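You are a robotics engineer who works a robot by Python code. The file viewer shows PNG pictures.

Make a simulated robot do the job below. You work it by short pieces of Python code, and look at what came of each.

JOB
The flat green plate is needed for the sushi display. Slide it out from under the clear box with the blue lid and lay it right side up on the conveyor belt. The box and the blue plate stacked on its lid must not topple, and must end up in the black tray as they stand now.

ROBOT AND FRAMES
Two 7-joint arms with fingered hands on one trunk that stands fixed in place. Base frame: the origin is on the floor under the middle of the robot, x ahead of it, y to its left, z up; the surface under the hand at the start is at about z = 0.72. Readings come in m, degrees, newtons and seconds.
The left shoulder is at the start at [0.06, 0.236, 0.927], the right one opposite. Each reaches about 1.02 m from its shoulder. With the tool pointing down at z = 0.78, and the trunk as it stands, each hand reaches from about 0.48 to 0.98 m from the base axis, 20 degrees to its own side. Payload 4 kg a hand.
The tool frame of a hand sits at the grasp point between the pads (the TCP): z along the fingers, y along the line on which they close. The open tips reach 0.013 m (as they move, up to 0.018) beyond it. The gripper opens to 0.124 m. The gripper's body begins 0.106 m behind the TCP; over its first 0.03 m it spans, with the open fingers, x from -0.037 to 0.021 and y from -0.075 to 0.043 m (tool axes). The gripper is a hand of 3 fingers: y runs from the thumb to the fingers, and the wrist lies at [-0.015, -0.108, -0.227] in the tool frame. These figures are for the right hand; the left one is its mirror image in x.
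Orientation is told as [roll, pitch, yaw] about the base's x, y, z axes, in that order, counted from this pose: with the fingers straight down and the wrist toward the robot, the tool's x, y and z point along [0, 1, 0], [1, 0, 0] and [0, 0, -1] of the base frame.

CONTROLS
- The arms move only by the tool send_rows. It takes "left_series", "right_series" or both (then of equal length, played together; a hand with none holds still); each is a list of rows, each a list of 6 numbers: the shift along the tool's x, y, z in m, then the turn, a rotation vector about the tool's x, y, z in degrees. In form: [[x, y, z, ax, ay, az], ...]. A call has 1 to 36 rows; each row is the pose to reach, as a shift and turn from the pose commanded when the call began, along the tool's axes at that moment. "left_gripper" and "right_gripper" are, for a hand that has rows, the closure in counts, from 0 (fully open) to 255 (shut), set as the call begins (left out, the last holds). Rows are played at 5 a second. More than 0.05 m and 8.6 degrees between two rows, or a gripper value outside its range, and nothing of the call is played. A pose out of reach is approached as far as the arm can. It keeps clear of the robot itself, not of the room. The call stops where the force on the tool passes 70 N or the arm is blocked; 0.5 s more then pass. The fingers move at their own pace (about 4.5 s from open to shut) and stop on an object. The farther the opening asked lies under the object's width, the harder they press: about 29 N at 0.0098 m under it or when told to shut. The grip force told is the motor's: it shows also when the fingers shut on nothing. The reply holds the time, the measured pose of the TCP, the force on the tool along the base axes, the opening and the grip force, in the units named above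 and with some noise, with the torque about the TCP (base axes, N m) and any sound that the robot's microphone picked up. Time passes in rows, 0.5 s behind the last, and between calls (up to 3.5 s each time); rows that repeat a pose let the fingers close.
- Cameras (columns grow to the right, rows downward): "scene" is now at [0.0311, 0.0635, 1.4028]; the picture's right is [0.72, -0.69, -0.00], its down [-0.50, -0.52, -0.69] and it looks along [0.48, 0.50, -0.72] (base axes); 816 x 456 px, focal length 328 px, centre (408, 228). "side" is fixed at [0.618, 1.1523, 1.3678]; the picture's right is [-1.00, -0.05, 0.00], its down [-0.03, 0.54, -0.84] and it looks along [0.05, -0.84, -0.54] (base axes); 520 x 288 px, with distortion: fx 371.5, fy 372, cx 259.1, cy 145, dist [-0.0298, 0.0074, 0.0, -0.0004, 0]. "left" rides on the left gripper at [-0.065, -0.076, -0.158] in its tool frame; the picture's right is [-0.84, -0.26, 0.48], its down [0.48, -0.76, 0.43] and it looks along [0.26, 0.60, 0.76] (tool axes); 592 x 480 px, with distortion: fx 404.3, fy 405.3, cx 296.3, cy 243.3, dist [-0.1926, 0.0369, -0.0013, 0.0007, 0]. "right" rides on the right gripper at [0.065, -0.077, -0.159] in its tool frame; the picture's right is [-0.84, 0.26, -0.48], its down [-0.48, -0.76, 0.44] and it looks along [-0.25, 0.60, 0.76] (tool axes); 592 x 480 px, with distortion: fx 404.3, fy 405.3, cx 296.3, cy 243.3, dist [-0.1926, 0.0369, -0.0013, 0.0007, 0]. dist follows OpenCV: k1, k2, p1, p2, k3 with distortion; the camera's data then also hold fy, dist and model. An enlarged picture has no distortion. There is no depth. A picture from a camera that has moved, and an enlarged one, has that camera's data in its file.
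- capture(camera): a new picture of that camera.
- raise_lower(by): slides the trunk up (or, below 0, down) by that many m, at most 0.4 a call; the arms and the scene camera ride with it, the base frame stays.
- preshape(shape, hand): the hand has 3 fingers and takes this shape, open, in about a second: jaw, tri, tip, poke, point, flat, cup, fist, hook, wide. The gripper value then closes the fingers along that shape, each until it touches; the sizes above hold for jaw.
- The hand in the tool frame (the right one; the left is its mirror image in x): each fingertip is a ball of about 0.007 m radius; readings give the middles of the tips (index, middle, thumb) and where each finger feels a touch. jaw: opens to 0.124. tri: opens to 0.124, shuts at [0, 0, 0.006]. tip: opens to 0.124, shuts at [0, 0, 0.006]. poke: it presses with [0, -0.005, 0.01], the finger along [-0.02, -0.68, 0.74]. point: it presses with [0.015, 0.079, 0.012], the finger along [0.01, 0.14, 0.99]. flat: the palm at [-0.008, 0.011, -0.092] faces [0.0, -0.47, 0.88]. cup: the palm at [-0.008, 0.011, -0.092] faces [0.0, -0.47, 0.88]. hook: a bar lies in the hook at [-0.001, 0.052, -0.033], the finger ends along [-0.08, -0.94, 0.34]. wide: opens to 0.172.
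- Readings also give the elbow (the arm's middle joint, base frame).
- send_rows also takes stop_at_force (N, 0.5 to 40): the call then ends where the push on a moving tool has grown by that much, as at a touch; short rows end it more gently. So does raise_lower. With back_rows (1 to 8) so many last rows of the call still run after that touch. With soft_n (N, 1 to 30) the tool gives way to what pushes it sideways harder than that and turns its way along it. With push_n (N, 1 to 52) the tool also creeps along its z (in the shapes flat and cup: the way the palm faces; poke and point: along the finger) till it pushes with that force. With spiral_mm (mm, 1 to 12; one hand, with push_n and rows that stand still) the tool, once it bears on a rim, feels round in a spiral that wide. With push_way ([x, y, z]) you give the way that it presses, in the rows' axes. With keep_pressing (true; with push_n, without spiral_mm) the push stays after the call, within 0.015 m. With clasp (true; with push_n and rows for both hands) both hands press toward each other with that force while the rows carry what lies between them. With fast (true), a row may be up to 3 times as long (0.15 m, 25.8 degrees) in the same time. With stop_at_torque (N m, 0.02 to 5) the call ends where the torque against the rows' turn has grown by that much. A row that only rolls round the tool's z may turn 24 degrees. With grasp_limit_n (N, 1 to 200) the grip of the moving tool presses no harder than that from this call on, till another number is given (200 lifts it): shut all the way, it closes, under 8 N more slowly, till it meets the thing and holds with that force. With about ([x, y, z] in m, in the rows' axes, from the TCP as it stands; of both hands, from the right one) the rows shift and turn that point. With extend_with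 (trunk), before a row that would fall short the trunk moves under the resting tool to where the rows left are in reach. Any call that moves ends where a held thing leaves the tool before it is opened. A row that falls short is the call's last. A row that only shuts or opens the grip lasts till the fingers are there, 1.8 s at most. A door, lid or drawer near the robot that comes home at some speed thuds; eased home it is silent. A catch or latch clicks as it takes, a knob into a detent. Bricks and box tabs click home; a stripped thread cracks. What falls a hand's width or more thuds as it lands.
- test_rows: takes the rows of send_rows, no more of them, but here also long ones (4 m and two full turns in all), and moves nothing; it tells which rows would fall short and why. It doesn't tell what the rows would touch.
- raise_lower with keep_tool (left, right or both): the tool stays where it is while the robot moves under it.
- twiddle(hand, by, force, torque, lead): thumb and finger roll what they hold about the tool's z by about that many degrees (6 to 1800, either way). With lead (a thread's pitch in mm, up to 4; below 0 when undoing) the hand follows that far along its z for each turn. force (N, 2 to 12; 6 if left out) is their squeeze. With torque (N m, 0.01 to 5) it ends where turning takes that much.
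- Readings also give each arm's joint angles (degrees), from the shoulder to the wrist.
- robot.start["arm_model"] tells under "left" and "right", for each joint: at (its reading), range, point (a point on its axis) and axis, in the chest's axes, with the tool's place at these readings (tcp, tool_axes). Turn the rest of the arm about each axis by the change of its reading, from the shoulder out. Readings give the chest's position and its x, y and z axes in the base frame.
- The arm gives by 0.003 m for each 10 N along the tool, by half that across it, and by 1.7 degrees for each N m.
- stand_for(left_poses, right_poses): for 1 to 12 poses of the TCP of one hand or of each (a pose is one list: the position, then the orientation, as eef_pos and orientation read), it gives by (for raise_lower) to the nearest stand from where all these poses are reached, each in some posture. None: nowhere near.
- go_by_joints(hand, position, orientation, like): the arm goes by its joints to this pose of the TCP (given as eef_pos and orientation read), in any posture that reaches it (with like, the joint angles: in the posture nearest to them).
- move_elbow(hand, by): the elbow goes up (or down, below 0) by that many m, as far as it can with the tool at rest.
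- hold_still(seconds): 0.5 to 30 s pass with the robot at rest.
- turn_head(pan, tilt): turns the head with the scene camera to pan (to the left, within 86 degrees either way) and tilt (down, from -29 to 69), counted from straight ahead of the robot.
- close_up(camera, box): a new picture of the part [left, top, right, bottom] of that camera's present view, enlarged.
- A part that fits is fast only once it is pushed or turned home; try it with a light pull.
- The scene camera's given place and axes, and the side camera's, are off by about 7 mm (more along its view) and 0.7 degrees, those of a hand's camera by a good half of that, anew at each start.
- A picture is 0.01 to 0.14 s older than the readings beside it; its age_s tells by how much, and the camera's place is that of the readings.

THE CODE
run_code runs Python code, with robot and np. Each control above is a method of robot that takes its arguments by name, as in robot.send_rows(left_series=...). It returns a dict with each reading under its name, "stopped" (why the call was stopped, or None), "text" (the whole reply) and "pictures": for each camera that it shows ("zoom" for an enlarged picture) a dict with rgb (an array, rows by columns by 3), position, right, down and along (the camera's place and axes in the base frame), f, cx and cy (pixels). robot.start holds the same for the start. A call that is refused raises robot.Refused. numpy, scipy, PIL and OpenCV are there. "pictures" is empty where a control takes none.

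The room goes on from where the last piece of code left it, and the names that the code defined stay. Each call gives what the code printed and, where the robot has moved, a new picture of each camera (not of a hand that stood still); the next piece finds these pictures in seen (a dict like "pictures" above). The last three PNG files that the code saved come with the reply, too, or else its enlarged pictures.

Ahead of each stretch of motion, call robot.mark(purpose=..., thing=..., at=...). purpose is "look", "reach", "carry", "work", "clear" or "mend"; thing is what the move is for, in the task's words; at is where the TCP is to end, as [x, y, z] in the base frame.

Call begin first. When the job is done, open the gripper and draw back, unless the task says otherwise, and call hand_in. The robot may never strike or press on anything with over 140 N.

Request:
begin()

```text
The code runs in /workdir/runs/start0.
t: 0.0
left_eef_pos: [0.3642, 0.4816, 0.9997]
left_orientation: [-0.2, 0.1, -0.1]
left_ft_force: [0.1, 0.1, -1.0]
left_ft_torque: [-0.01, -0.02, 0.0]
left_grip_width: 0.1238
left_grip_force: 0.0
left_shape: jaw
left_fingertips: [[-0.0086, 0.069, 0.0054], [0.009, 0.0692, 0.0042], [0.0, -0.0687, 0.0028]]
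left_joint angles: [24.9, -25.3, -7.0, 121.9, 3.3, 42.2, -40.8]
left_elbow: [-0.0669, 0.315, 1.2973]
right_eef_pos: [0.6671, 0.0835, 0.9667]
right_orientation: [-0.1, 0.1, 0.0]
right_ft_force: [0.6, 0.1, -0.2]
right_ft_torque: [0.0, 0.0, -0.02]
right_grip_width: 0.1238
right_grip_force: 0.0
right_shape: jaw
right_fingertips: [[0.0083, 0.0698, 0.0054], [-0.0092, 0.0683, 0.005], [0.0006, -0.0687, 0.002]]
right_joint angles: [-37.2, 38.4, -0.1, 79.7, -48.5, 50.9, 58.4]
right_elbow: [0.282, -0.1755, 1.2559]
trunk travel left (down, up): [-0.29, 0.3]
chest position: [-0.0002, 0.0007, 0.9259]
chest axes: [[1.0, 0.0004, -0.0012], [-0.0004, 1.0, -0.001], [0.0012, 0.001, 1.0]]
head pan, tilt: [46.2, 46.2]
at 0 s; pictures: scene, right, left, side
```

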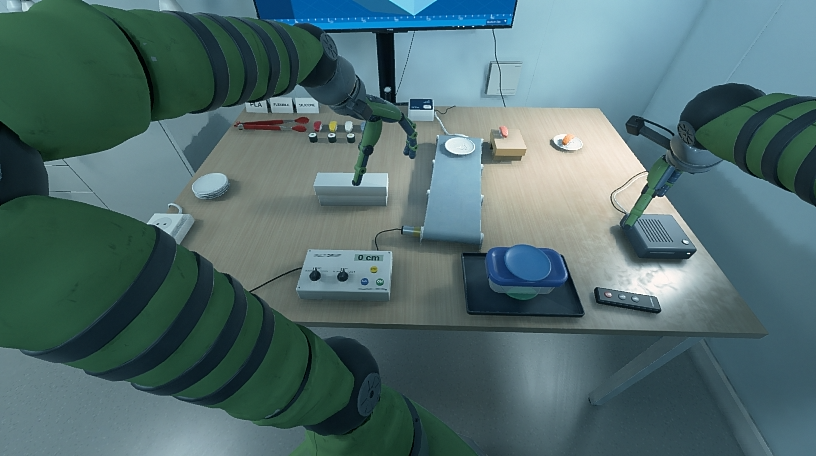

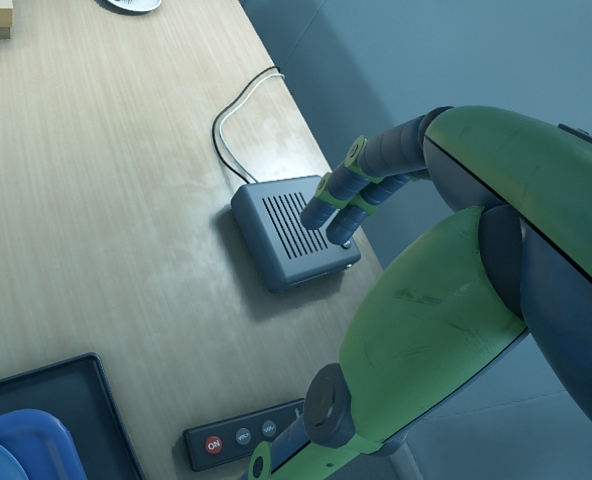

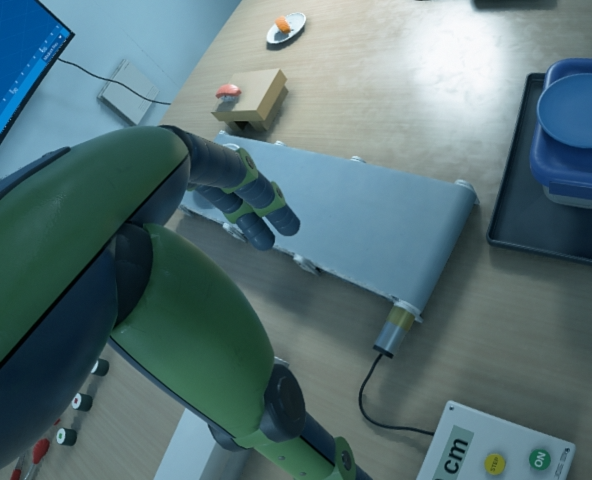

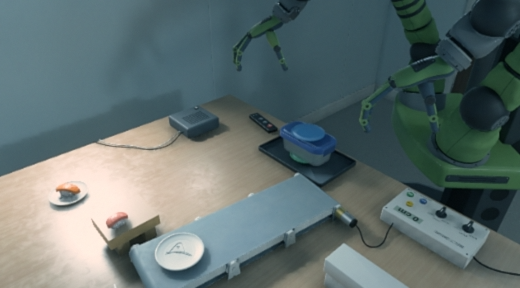

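```python
from PIL import Image
S=robot.start
print(S.keys())
for k,v in S['pictures'].items():
    print(k,{a:b for a,b in v.items() if a!='rgb'})
print(S['arm_model'])
a=robot.close_up(camera='scene',box=[450,220,600,330])
print(a['text'])
b=robot.close_up(camera='side',box=[250,105,370,195])
z1=a['pictures']['zoom'];z2=b['pictures']['zoom']
print(z1['rgb'].shape,{a:b for a,b in z1.items() if a!='rgb'})
```

```text
dict_keys(['stopped', 'text', 't', 'left_eef_pos', 'left_orientation', 'left_ft_force', 'left_ft_torque', 'left_grip_width', 'left_grip_force', 'left_shape', 'left_fingertips', 'left_joint angles', 'left_elbow', 'right_eef_pos', 'right_orientation', 'right_ft_force', 'right_ft_torque', 'right_grip_width', 'right_grip_force', 'right_shape', 'right_fingertips', 'right_joint angles', 'right_elbow', 'trunk travel left (down, up)', 'chest position', 'chest axes', 'head pan, tilt', 'pictures', 'arm_model'])
scene {'position': array([0.0311, 0.0635, 1.4028]), 'right': array([ 7.220e-01, -6.919e-01, -1.000e-04]), 'down': array([-0.5006, -0.5222, -0.6904]), 'along': array([ 0.4777,  0.4985, -0.7234]), 'f': 327.9, 'cx': 408.0, 'cy': 228.0, 'age_s': 0.045}
right {'position': array([0.59  , 0.1489, 1.1247]), 'right': array([ 0.2574, -0.8362,  0.4841]), 'down': array([-0.7597, -0.4847, -0.4334]), 'along': array([ 0.5971, -0.2563, -0.7601]), 'f': 404.3, 'cx': 296.3, 'cy': 243.3, 'fy': 405.3, 'dist': array([-0.1926,  0.0369, -0.0013,  0.0007,  0.    ]), 'model': 'radial', 'age_s': 0.036}
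left {'position': array([0.2866, 0.416 , 1.1575]), 'right': array([-0.257 , -0.8383, -0.4809]), 'down': array([-0.7608,  0.4824, -0.4343]), 'along': array([ 0.596 ,  0.2542, -0.7616]), 'f': 404.3, 'cx': 296.3, 'cy': 243.3, 'fy': 405.3, 'dist': array([-0.1926,  0.0369, -0.0013,  0.0007,  0.    ]), 'model': 'radial', 'age_s': 0.032}
side {'position': array([0.618 , 1.1523, 1.3678]), 'right': array([-0.9985, -0.0541,  0.    ]), 'down': array([-0.0291,  0.5367, -0.8433]), 'along': array([ 0.0456, -0.8421, -0.5375]), 'f': 371.5, 'cx': 259.1, 'cy': 145.0, 'fy': 372.0, 'dist': array([-0.0298,  0.0074,  0.    , -0.0004,  0.    ]), 'model': 'radial', 'age_s': 0.051}
{'left': {'at': [24.94, -25.33, -7.01, 121.91, 3.33, 42.23, -40.78], 'range': [[-129.0, 129.0], [-84.0, 118.0], [-147.0, 147.0], [2.0, 147.0], [-164.0, 164.0], [-115.0, 115.0], [-172.0, 172.0]], 'point': [[0.0591, 0.1758, -0.1611], [0.0589, 0.2346, 0.0006], [0.0125, 0.2513, 0.1092], [-0.0658, 0.3138, 0.3718], [0.0383, 0.3833, 0.3732], [0.2536, 0.4943, 0.3016], [0.2957, 0.4944, 0.2457]], 'axis': [[-0.0011, 0.3419, 0.9397], [-0.4213, 0.8521, -0.3105], [0.389, -0.1395, -0.9106], [-0.5182, 0.7841, -0.3415], [-0.8522, -0.4396, 0.2837], [-0.5215, 0.7574, -0.3929], [-0.6027, -0.001, 0.798]], 'slides': [False, False, False, False, False, False, False], 'tcp': [0.3614, 0.4795, 0.075], 'tool_axes': [[-0.0004, 1.0, 0.001], [1.0, 0.0004, 0.0011], [0.0011, 0.001, -1.0]]}, 'right': {'at': [-37.18, 38.36, -0.08, 79.72, -48.48, 50.86, 58.44], 'range': [[-129.0, 129.0], [-84.0, 118.0], [-147.0, 147.0], [2.0, 147.0], [-164.0, 164.0], [-115.0, 115.0], [-172.0, 172.0]], 'point': [[0.0591, -0.1774, -0.1615], [0.0589, -0.2365, 0.0001], [0.1178, -0.2267, 0.1034], [0.2797, -0.1779, 0.3279], [0.3781, -0.1007, 0.3336], [0.5559, 0.0663, 0.2683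], [0.5981, 0.0664, 0.2125]], 'axis': [[0.0011, 0.3439, -0.939], [-0.6046, 0.7482, 0.2733], [0.4935, 0.0825, 0.8658], [-0.6037, 0.7491, 0.2727], [0.7041, 0.6615, -0.2583], [-0.6801, 0.5236, -0.5131], [0.6028, 0.0011, -0.7979]], 'slides': [False, False, False, False, False, False, False], 'tcp': [0.6638, 0.0817, 0.0418], 'tool_axes': [[-0.0004, 1.0, 0.001], [1.0, 0.0004, 0.0012], [0.0012, 0.001, -1.0]]}}
4.15 times; it has an f, cx and cy of its own
(456, 816, 3) {'position': array([0.0311, 0.0635, 1.4028]), 'right': array([ 7.220e-01, -6.919e-01, -1.000e-04]), 'down': array([-0.5006, -0.5222, -0.6904]), 'along': array([ 0.4777,  0.4985, -0.7234]), 'f': 1359.3, 'cx': -77.0, 'cy': 33.2, 'age_s': 0.045}
at 0 s; pictures: 002_zoom.png, 003_zoom.png
```

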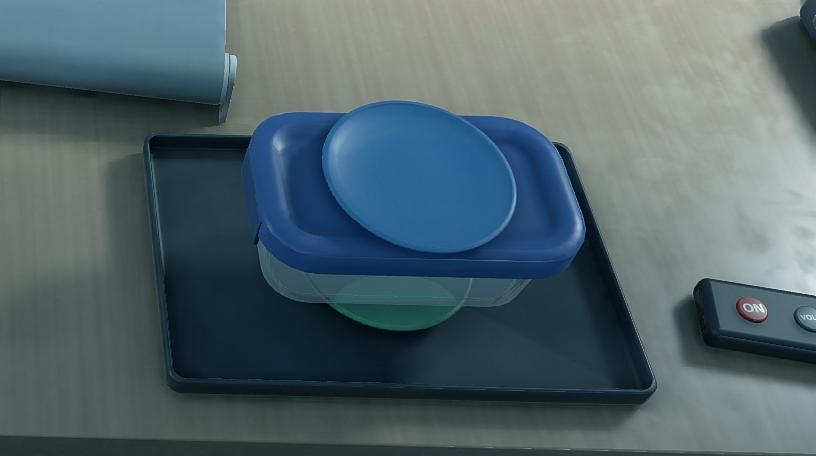

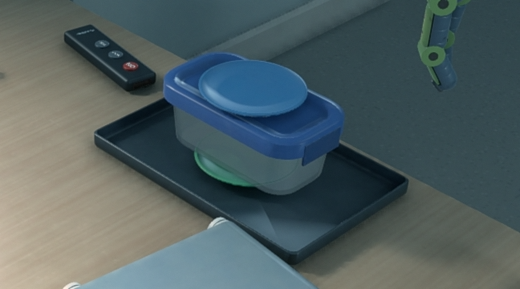

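```python
import cv2
def save(p,name,scale=1):
    im=Image.fromarray(p['rgb'])
    if scale!=1: im=im.resize((int(im.width*scale),int(im.height*scale)),Image.LANCZOS)
    im.save(name)
zs=robot.close_up(camera='scene',box=[460,235,596,311])['pictures']['zoom']
zd=robot.close_up(camera='side',box=[268,116,355,174])['pictures']['zoom']
zl=robot.close_up(camera='left',box=[392,40,592,280])['pictures']['zoom']
save(zs,'a.png',1.8);save(zd,'b.png',2.6);save(zl,'c.png',2)
for z in (zs,zd,zl): print(z['rgb'].shape,{a:b for a,b in z.items() if a!='rgb'})
```

```text
(456, 816, 3) {'position': array([0.0311, 0.0635, 1.4028]), 'right': array([ 7.220e-01, -6.919e-01, -1.000e-04]), 'down': array([-0.5006, -0.5222, -0.6904]), 'along': array([ 0.4777,  0.4985, -0.7234]), 'f': 1967.5, 'cx': -312.0, 'cy': -42.0, 'age_s': 0.045}
(289, 520, 3) {'position': array([0.618 , 1.1523, 1.3678]), 'right': array([-0.9985, -0.0541,  0.    ]), 'down': array([-0.0291,  0.5367, -0.8433]), 'along': array([ 0.0456, -0.8421, -0.5375]), 'f': 1846.2, 'cx': -1.0, 'cy': 144.3, 'age_s': 0.051}
(483, 592, 3) {'position': array([0.2866, 0.416 , 1.1575]), 'right': array([-0.257 , -0.8383, -0.4809]), 'down': array([-0.7608,  0.4824, -0.4343]), 'along': array([ 0.596 ,  0.2542, -0.7616]), 'f': 685.1, 'cx': -39.7, 'cy': 411.8, 'age_s': 0.032}
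at 0 s; pictures: a.png, b.png, c.png
```

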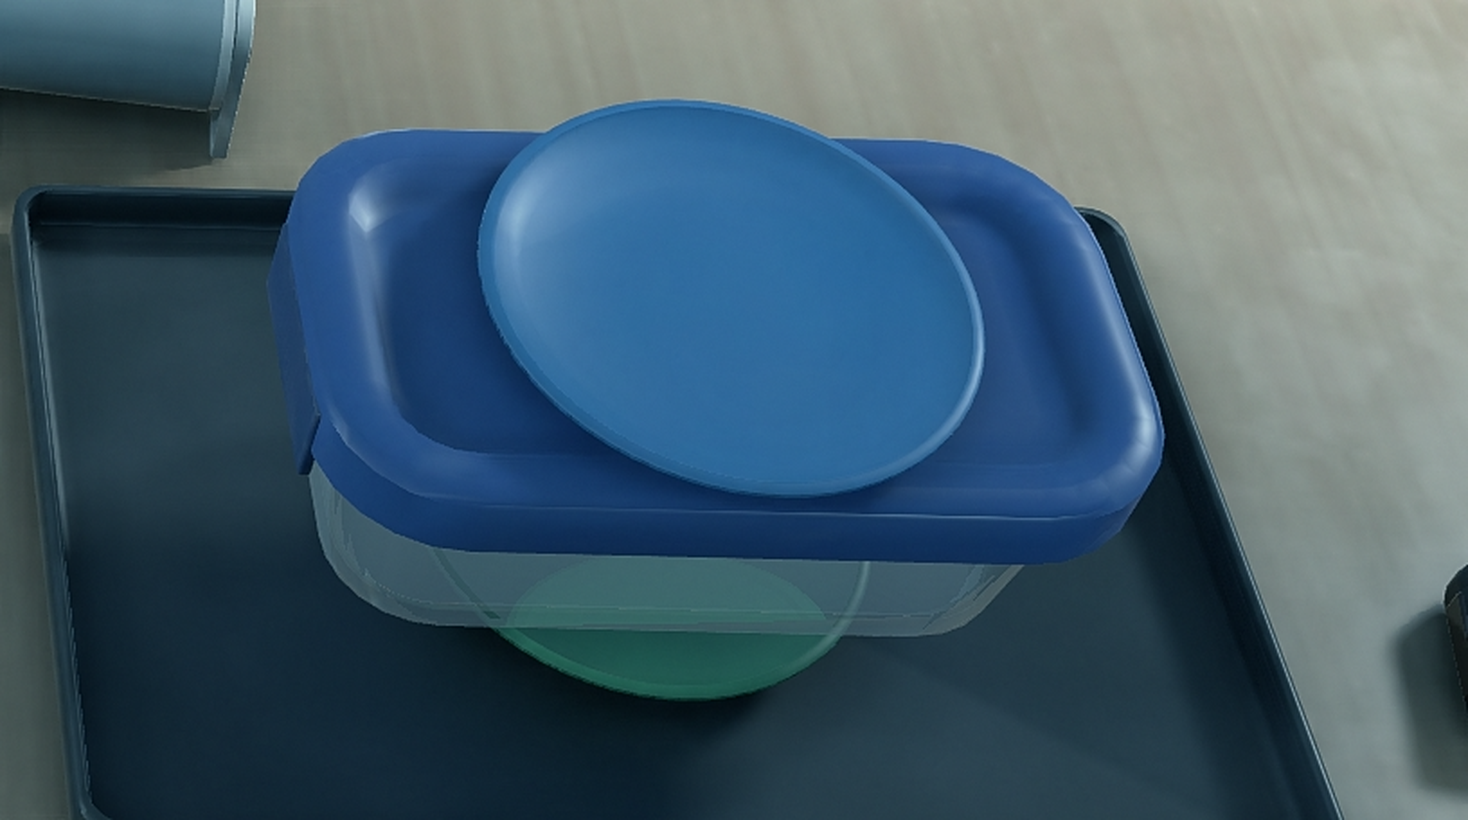

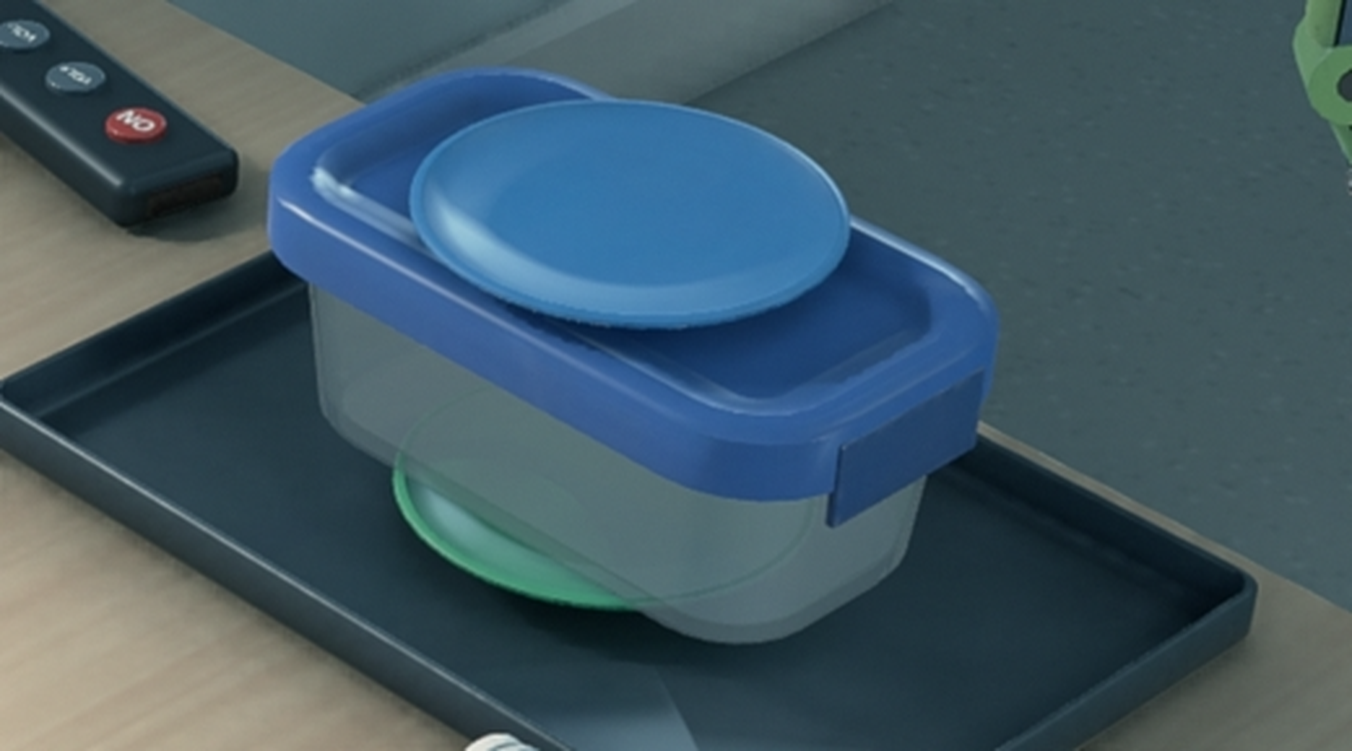

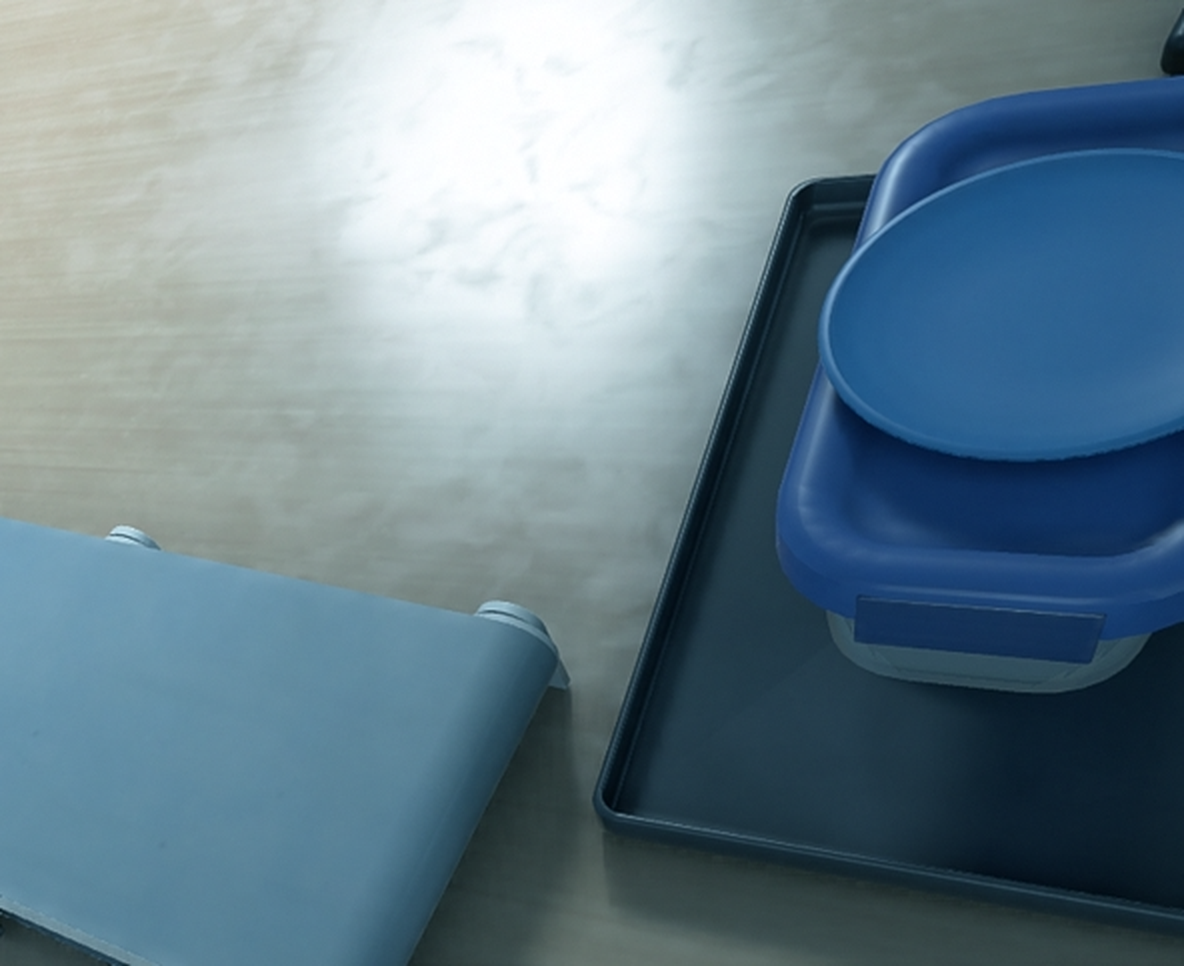

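```python
from scipy.optimize import least_squares
from scipy.spatial.transform import Rotation as Rot
np.set_printoptions(precision=4,suppress=True,linewidth=160)
def ray(p,u,v):
    fx=p['f'];fy=p.get('fy',fx)
    if p.get('dist') is not None:
        K=np.array([[fx,0,p['cx']],[0,fy,p['cy']],[0,0,1]])
        x,y=cv2.undistortPointsIter(np.array([[[u,v]]],float),K,np.array(p['dist']),None,None,(3,100,1e-9))[0,0]
    else: x=(u-p['cx'])/fx;y=(v-p['cy'])/fy
    d=x*np.array(p['right'])+y*np.array(p['down'])+np.array(p['along'])
    return np.array(p['position']),d/np.linalg.norm(d)
def onz(p,u,v,z):
    o,d=ray(p,u,v);return o+d*(z-o[2])/d[2]
def proj(p,X):
    X=np.atleast_2d(X)-p['position']
    x=X@p['right'];y=X@p['down'];z=X@p['along'];x=x/z;y=y/z
    if p.get('dist') is not None:
        k1,k2,p1,p2,k3=p['dist'];r=x*x+y*y;s=1+k1*r+k2*r*r+k3*r**3
        x,y=x*s+2*p1*x*y+p2*(r+2*x*x),y*s+p1*(r+2*y*y)+2*p2*x*y
    return np.c_[p['f']*x+p['cx'],p.get('fy',p['f'])*y+p['cy']]
def tri(*obs):
    A=np.zeros((3,3));b=np.zeros(3);R=[]
    for p,u,v in obs:
        o,d=ray(p,u,v);M=np.eye(3)-np.outer(d,d);A+=M;b+=M@o;R.append((o,M))
    X=np.linalg.solve(A,b)
    return X,[float(np.linalg.norm(M@(X-o))) for o,M in R]
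P0=S['pictures']
print('tray far-left top',tri((z1,147,137),(z2,296,257),(zl,597/2,810/2)))
print('tray near-left top',tri((z1,169,382),(z2,407,180)))
print('tray far-right top',tri((z1,565,144),(z2,95,134),(zl,797/2,183/2),(P0['right'],96,354)))
print('tray near-right',onz(z1,654,391,0.74))
print('remote ON',tri((z1,753,308),(zd,136/2.6,123/2.6),(P0['right'],214,444)))
print('latch far top',tri((zd,842/2.6,446/2.6),(zl,858/2,597/2),(zs,285/1.8,226/1.8)))
print('latch far bot',tri((zd,834/2.6,526/2.6),(zl,855/2,641/2),(zs,267/1.8,285/1.8)))
print('latch near top',tri((zd,985/2.6,371/2.6),(zl,1105/2,615/2),(zs,317/1.8,415/1.8)))
print('latch near bot',tri((zd,975/2.6,447/2.6),(zl,1093/2,661/2),(zs,299/1.8,473/1.8)))
zr=robot.close_up(camera='right',box=[0,330,200,480])['pictures']['zoom']
save(zr,'a.png',2)
zc=robot.close_up(camera='scene',box=[380,120,540,260])['pictures']['zoom']
save(zc,'b.png',1.8)
zc2=robot.close_up(camera='side',box=[120,160,370,288])['pictures']['zoom']
save(zc2,'c.png',2.6)
```

```text
tray far-left top (array([0.4939, 0.3524, 0.7412]), [0.010872320993507852, 0.00607410060911506, 0.00905911130496521])
tray near-left top (array([0.3826, 0.2402, 0.7401]), [0.0016603025962313258, 0.0016603025962312697])
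tray far-right top (array([0.6735, 0.1694, 0.7404]), [0.013288616373674851, 0.005674919710146021, 0.005707793738865243, 0.006280553197081379])
tray near-right [0.5687 0.0554 0.74  ]
remote ON (array([0.6426, 0.0397, 0.7463]), [0.00756577766096402, 0.007026959963630891, 0.006439788514948651])
latch far top (array([0.4837, 0.2807, 0.805 ]), [0.004447184119250014, 0.008190686425674032, 0.009410524234249503])
latch far bot (array([0.4835, 0.281 , 0.7844]), [0.004494467346034229, 0.008288581781200774, 0.009382306602665931])
latch near top (array([0.4493, 0.2466, 0.8045]), [0.0051986122092789015, 0.007832093942296768, 0.008943066477793015])
latch near bot (array([0.4491, 0.2465, 0.7843]), [0.005145125992725749, 0.008091108723947832, 0.008909957671801706])
at 0 s; pictures: a.png, b.png, c.png
```

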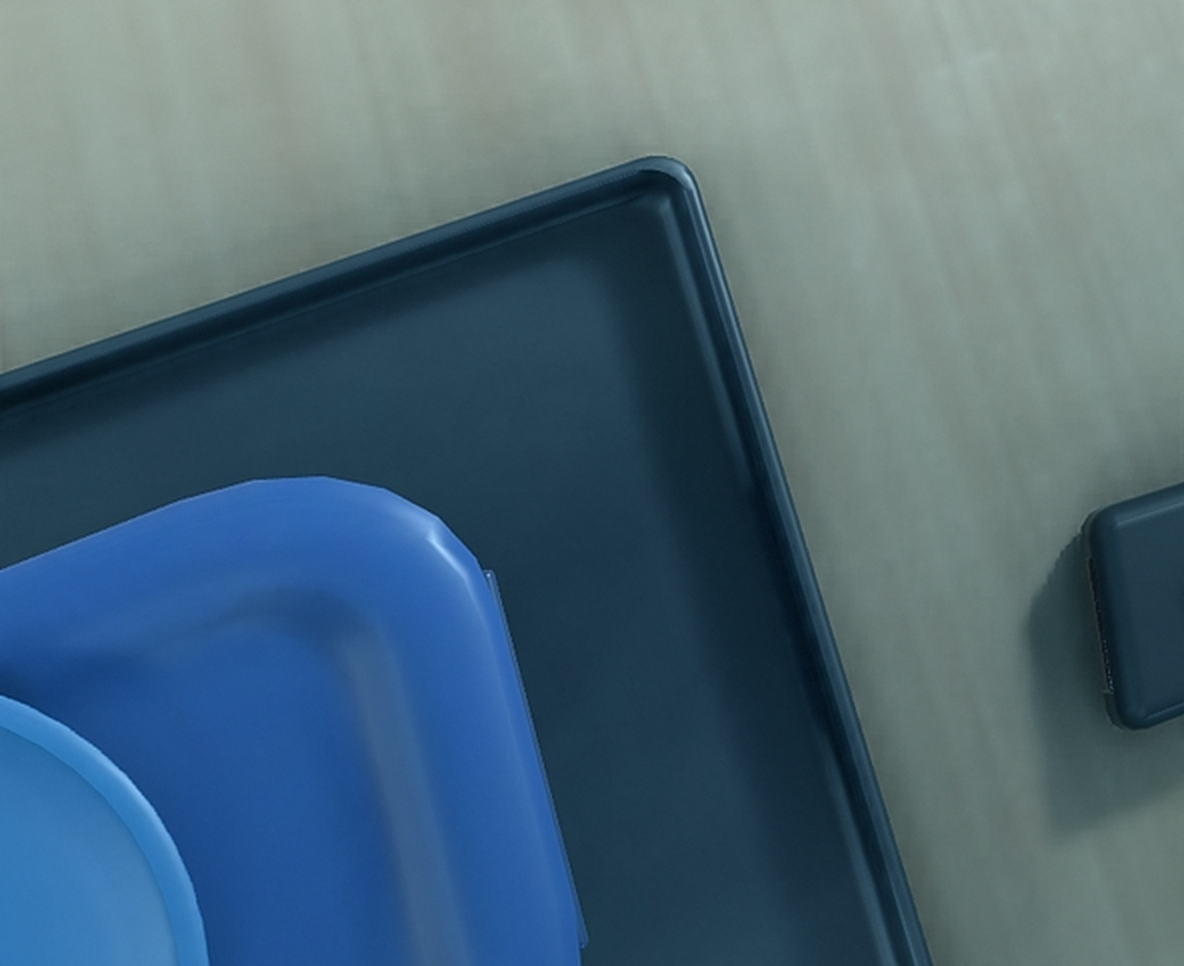

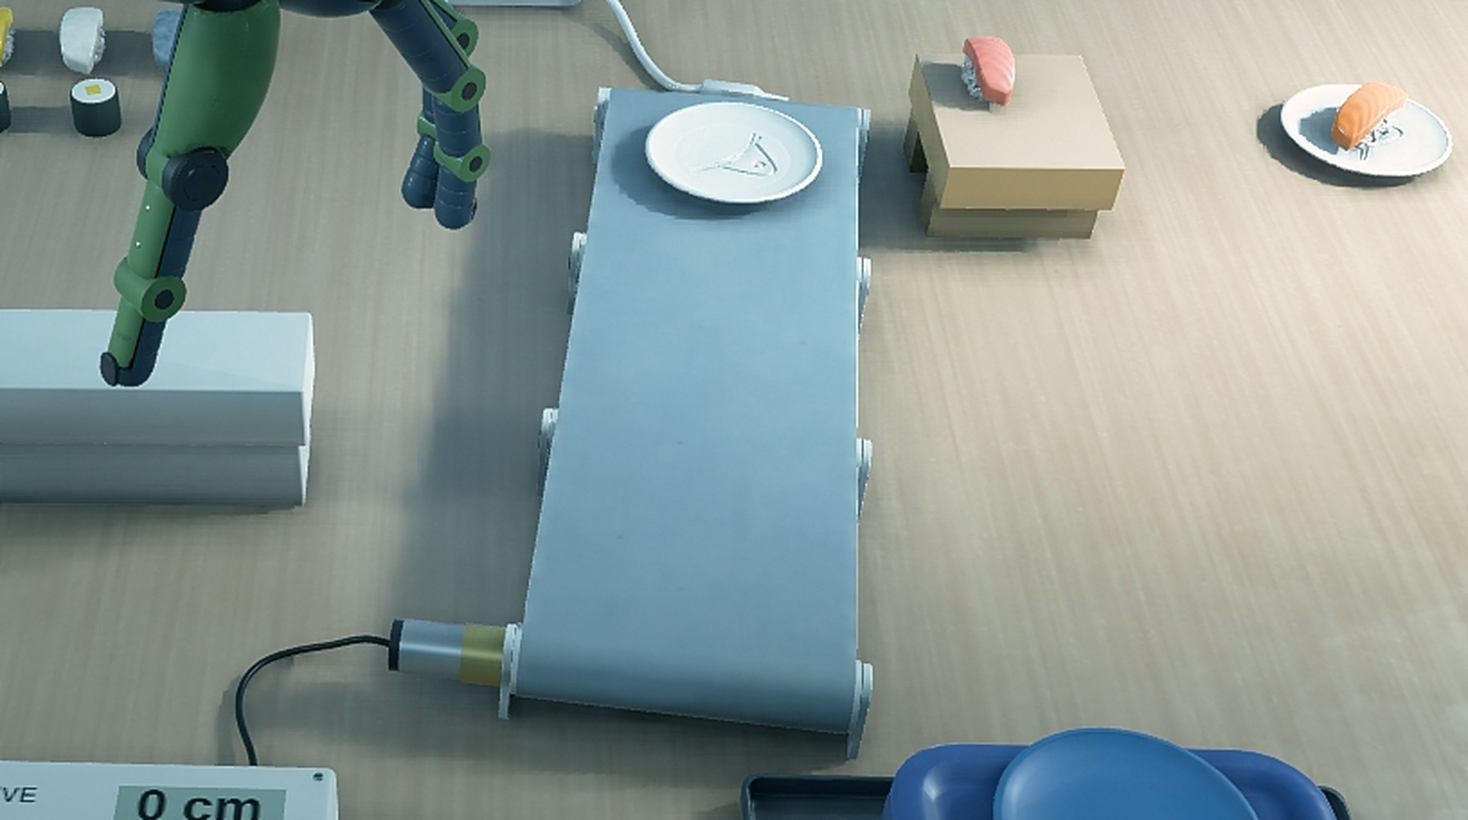

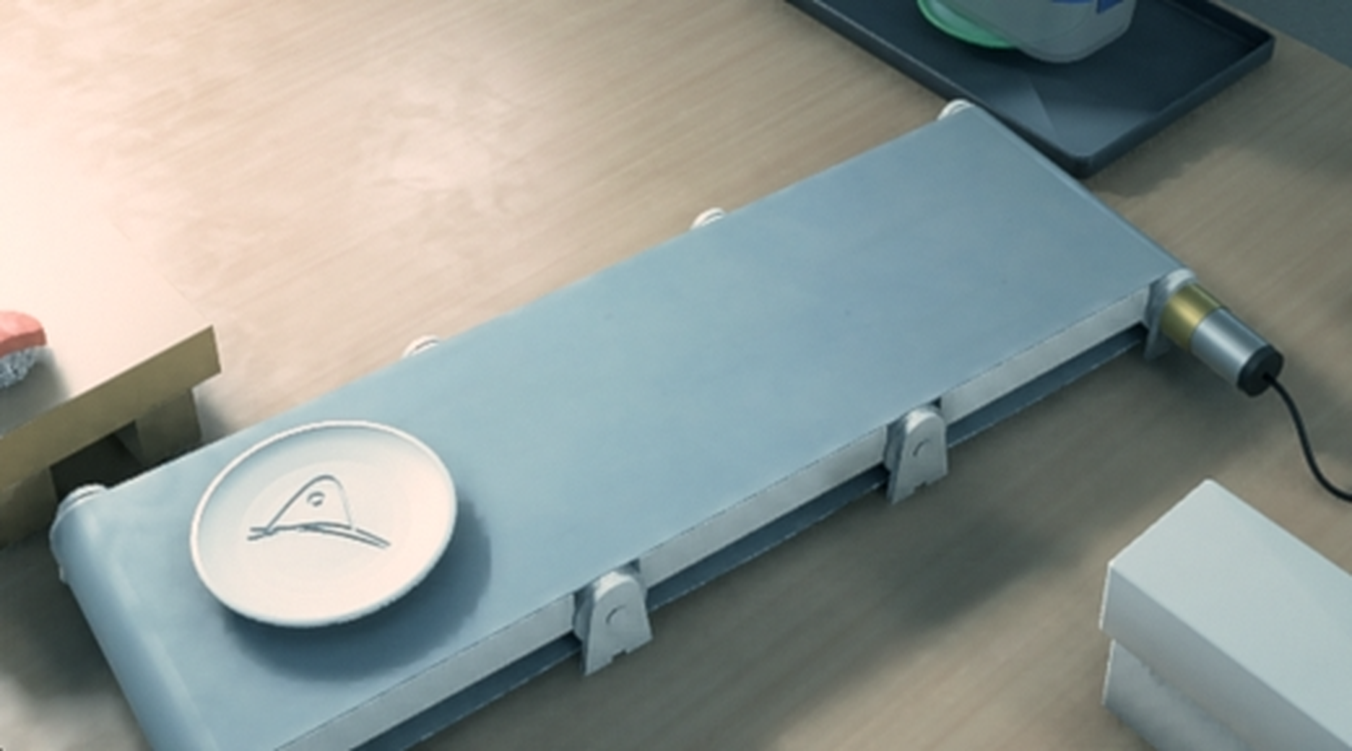

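```python
h1=robot.close_up(camera='scene',box=[320,85,480,195])['pictures']['zoom']
h2=robot.close_up(camera='side',box=[210,0,340,80])['pictures']['zoom']
h3=robot.close_up(camera='side',box=[340,55,470,165])['pictures']['zoom']
save(h1,'a.png',2);save(h2,'b.png',3);save(h3,'c.png',3)
def Rtool(o):
    R0=np.array([[0,1,0],[1,0,0],[0,0,-1]],float).T
    return Rot.from_euler('xyz',o,degrees=True).as_matrix()@R0
def tips(r,h):
    return np.array(r[h+'_eef_pos'])+np.array(r[h+'_fingertips'])@Rtool(r[h+'_orientation']).T
print(proj(h1,tips(S,'left'))*2);print(proj(h2,tips(S,'right'))*3);print(proj(h3,tips(S,'left'))*3)
```

```text
[[910.3147 663.0485]
 [863.3266 629.8511]
 [456.5349 880.1513]]
[[387.9877 743.8291]
 [399.4063 720.0313]
 [884.1299 731.1145]]
[[ 470.3024  540.8652]
 [ 482.9993  570.239 ]
 [1017.4964  562.1651]]
at 0 s; pictures: a.png, b.png, c.png
```

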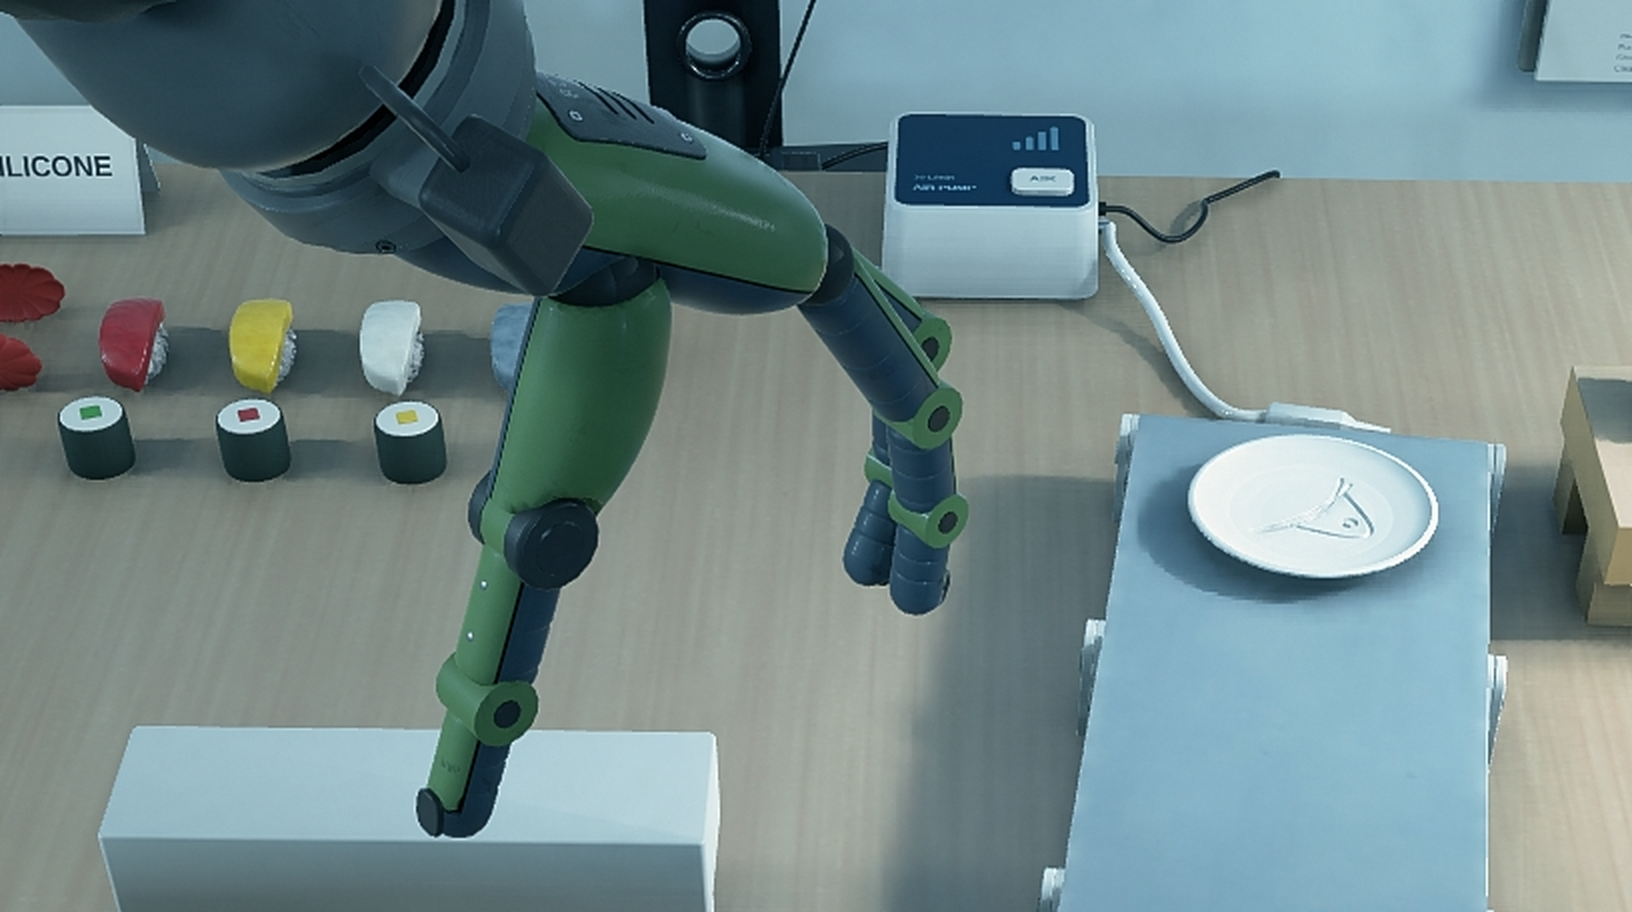

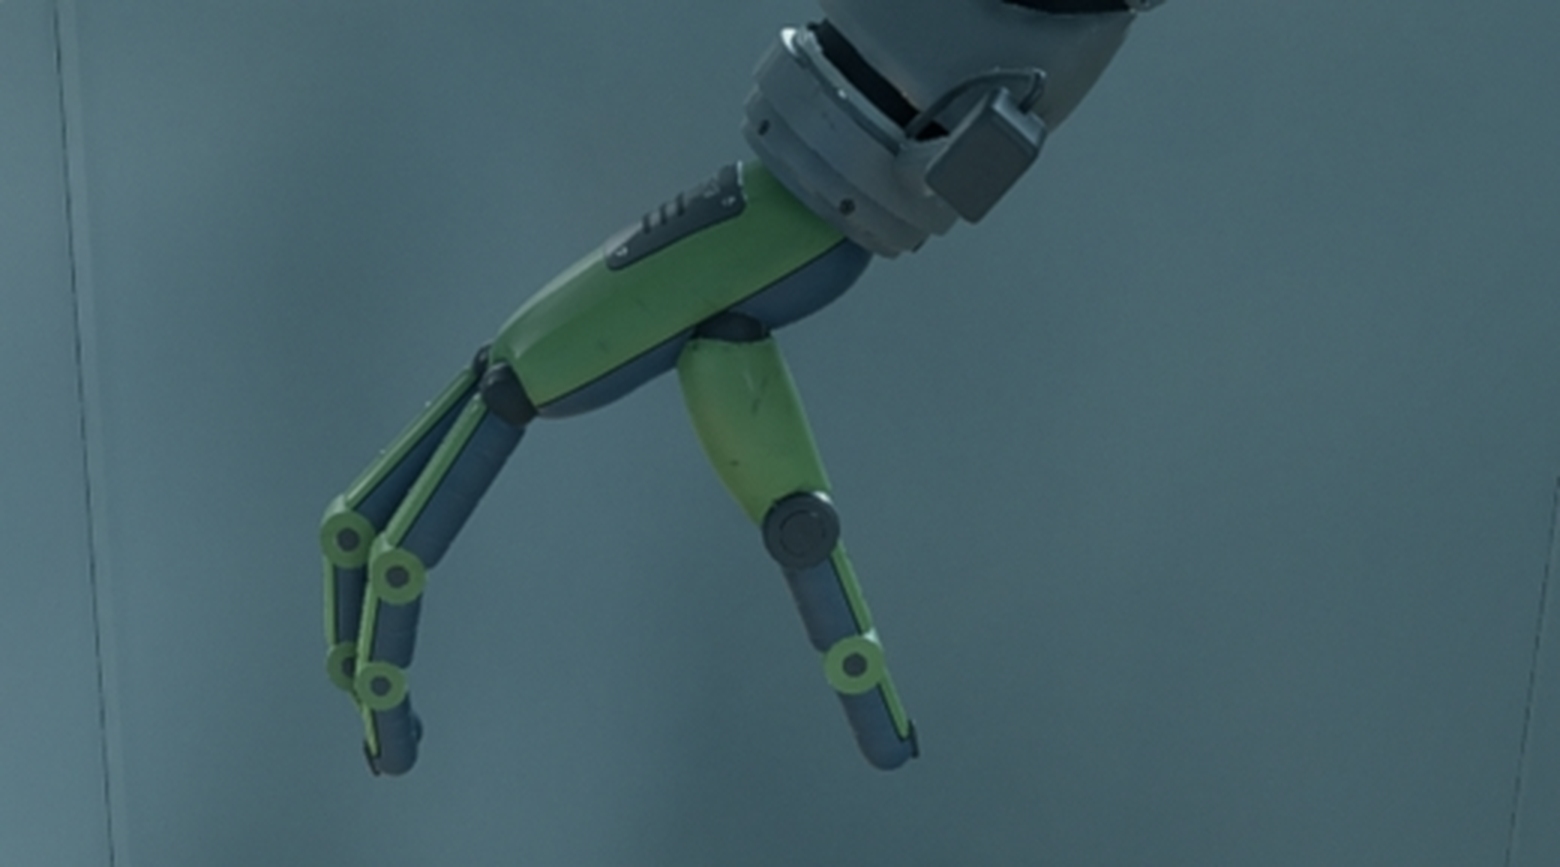

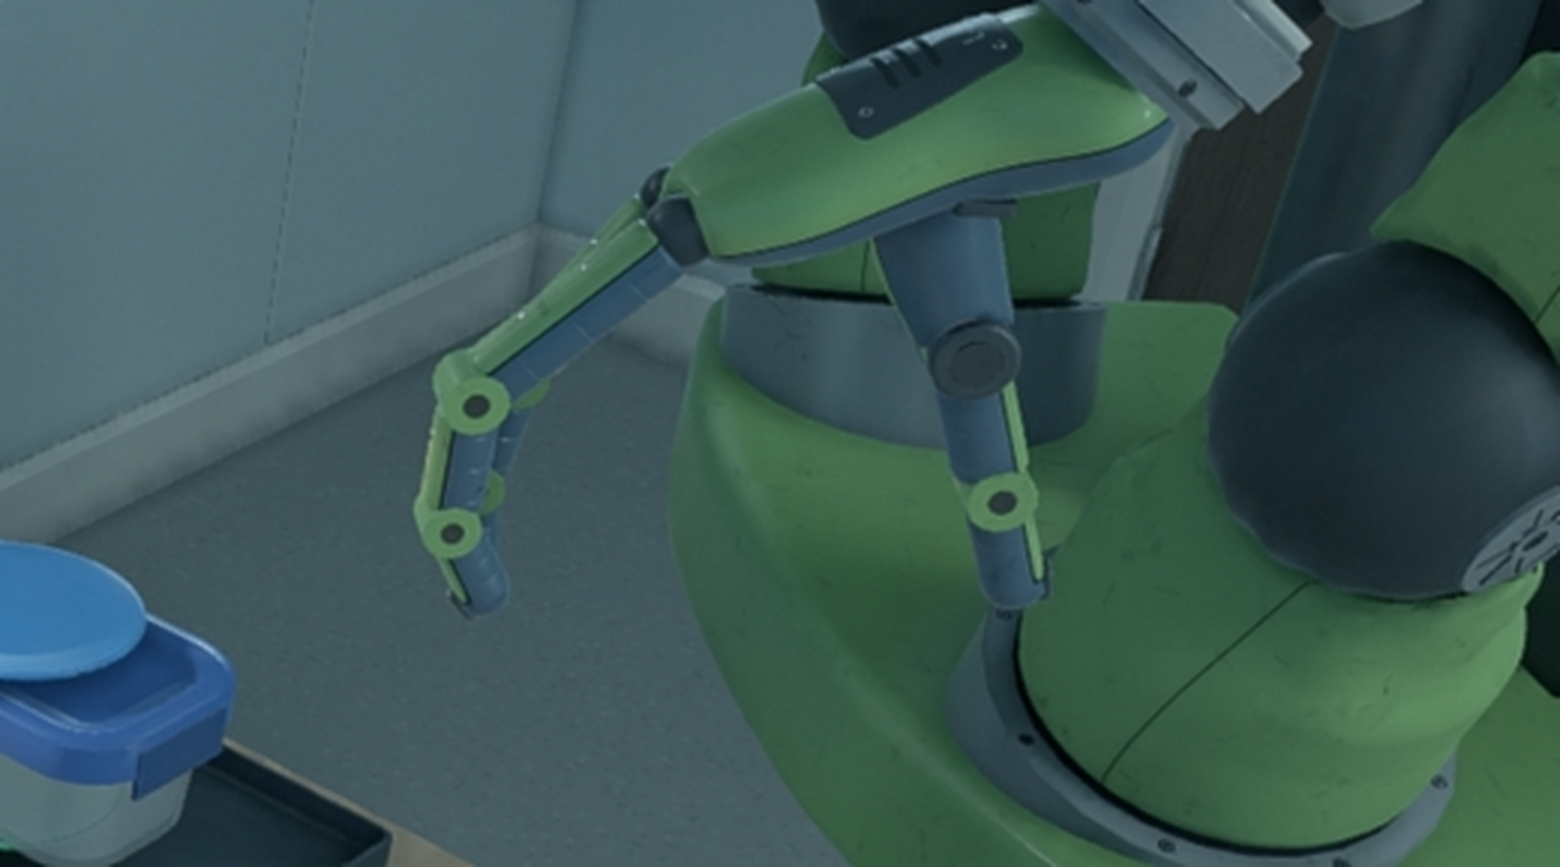

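```python
h4=robot.close_up(camera='scene',box=[560,190,740,320])['pictures']['zoom']
h5=robot.close_up(camera='right',box=[200,150,400,310])['pictures']['zoom']
h6=robot.close_up(camera='left',box=[190,0,490,280])['pictures']['zoom']
save(h4,'a.png',2);save(h5,'b.png',2);save(h6,'c.png',2)
print(proj(h4,tips(S,'right'))*2);print(proj(h5,tips(S,'right'))*2);print(proj(h6,tips(S,'left'))*2)
```

```text
[[798.903   49.8929]
 [862.0727  80.0696]
 [638.9059 295.9771]]
[[ 635.863   426.5755]
 [ 782.115   524.5272]
 [ 225.6096 2103.6079]]
[[ 395.3007  774.6771]
 [ 313.1266  817.9895]
 [ 602.7013 1659.5797]]
at 0 s; pictures: a.png, b.png, c.png
```

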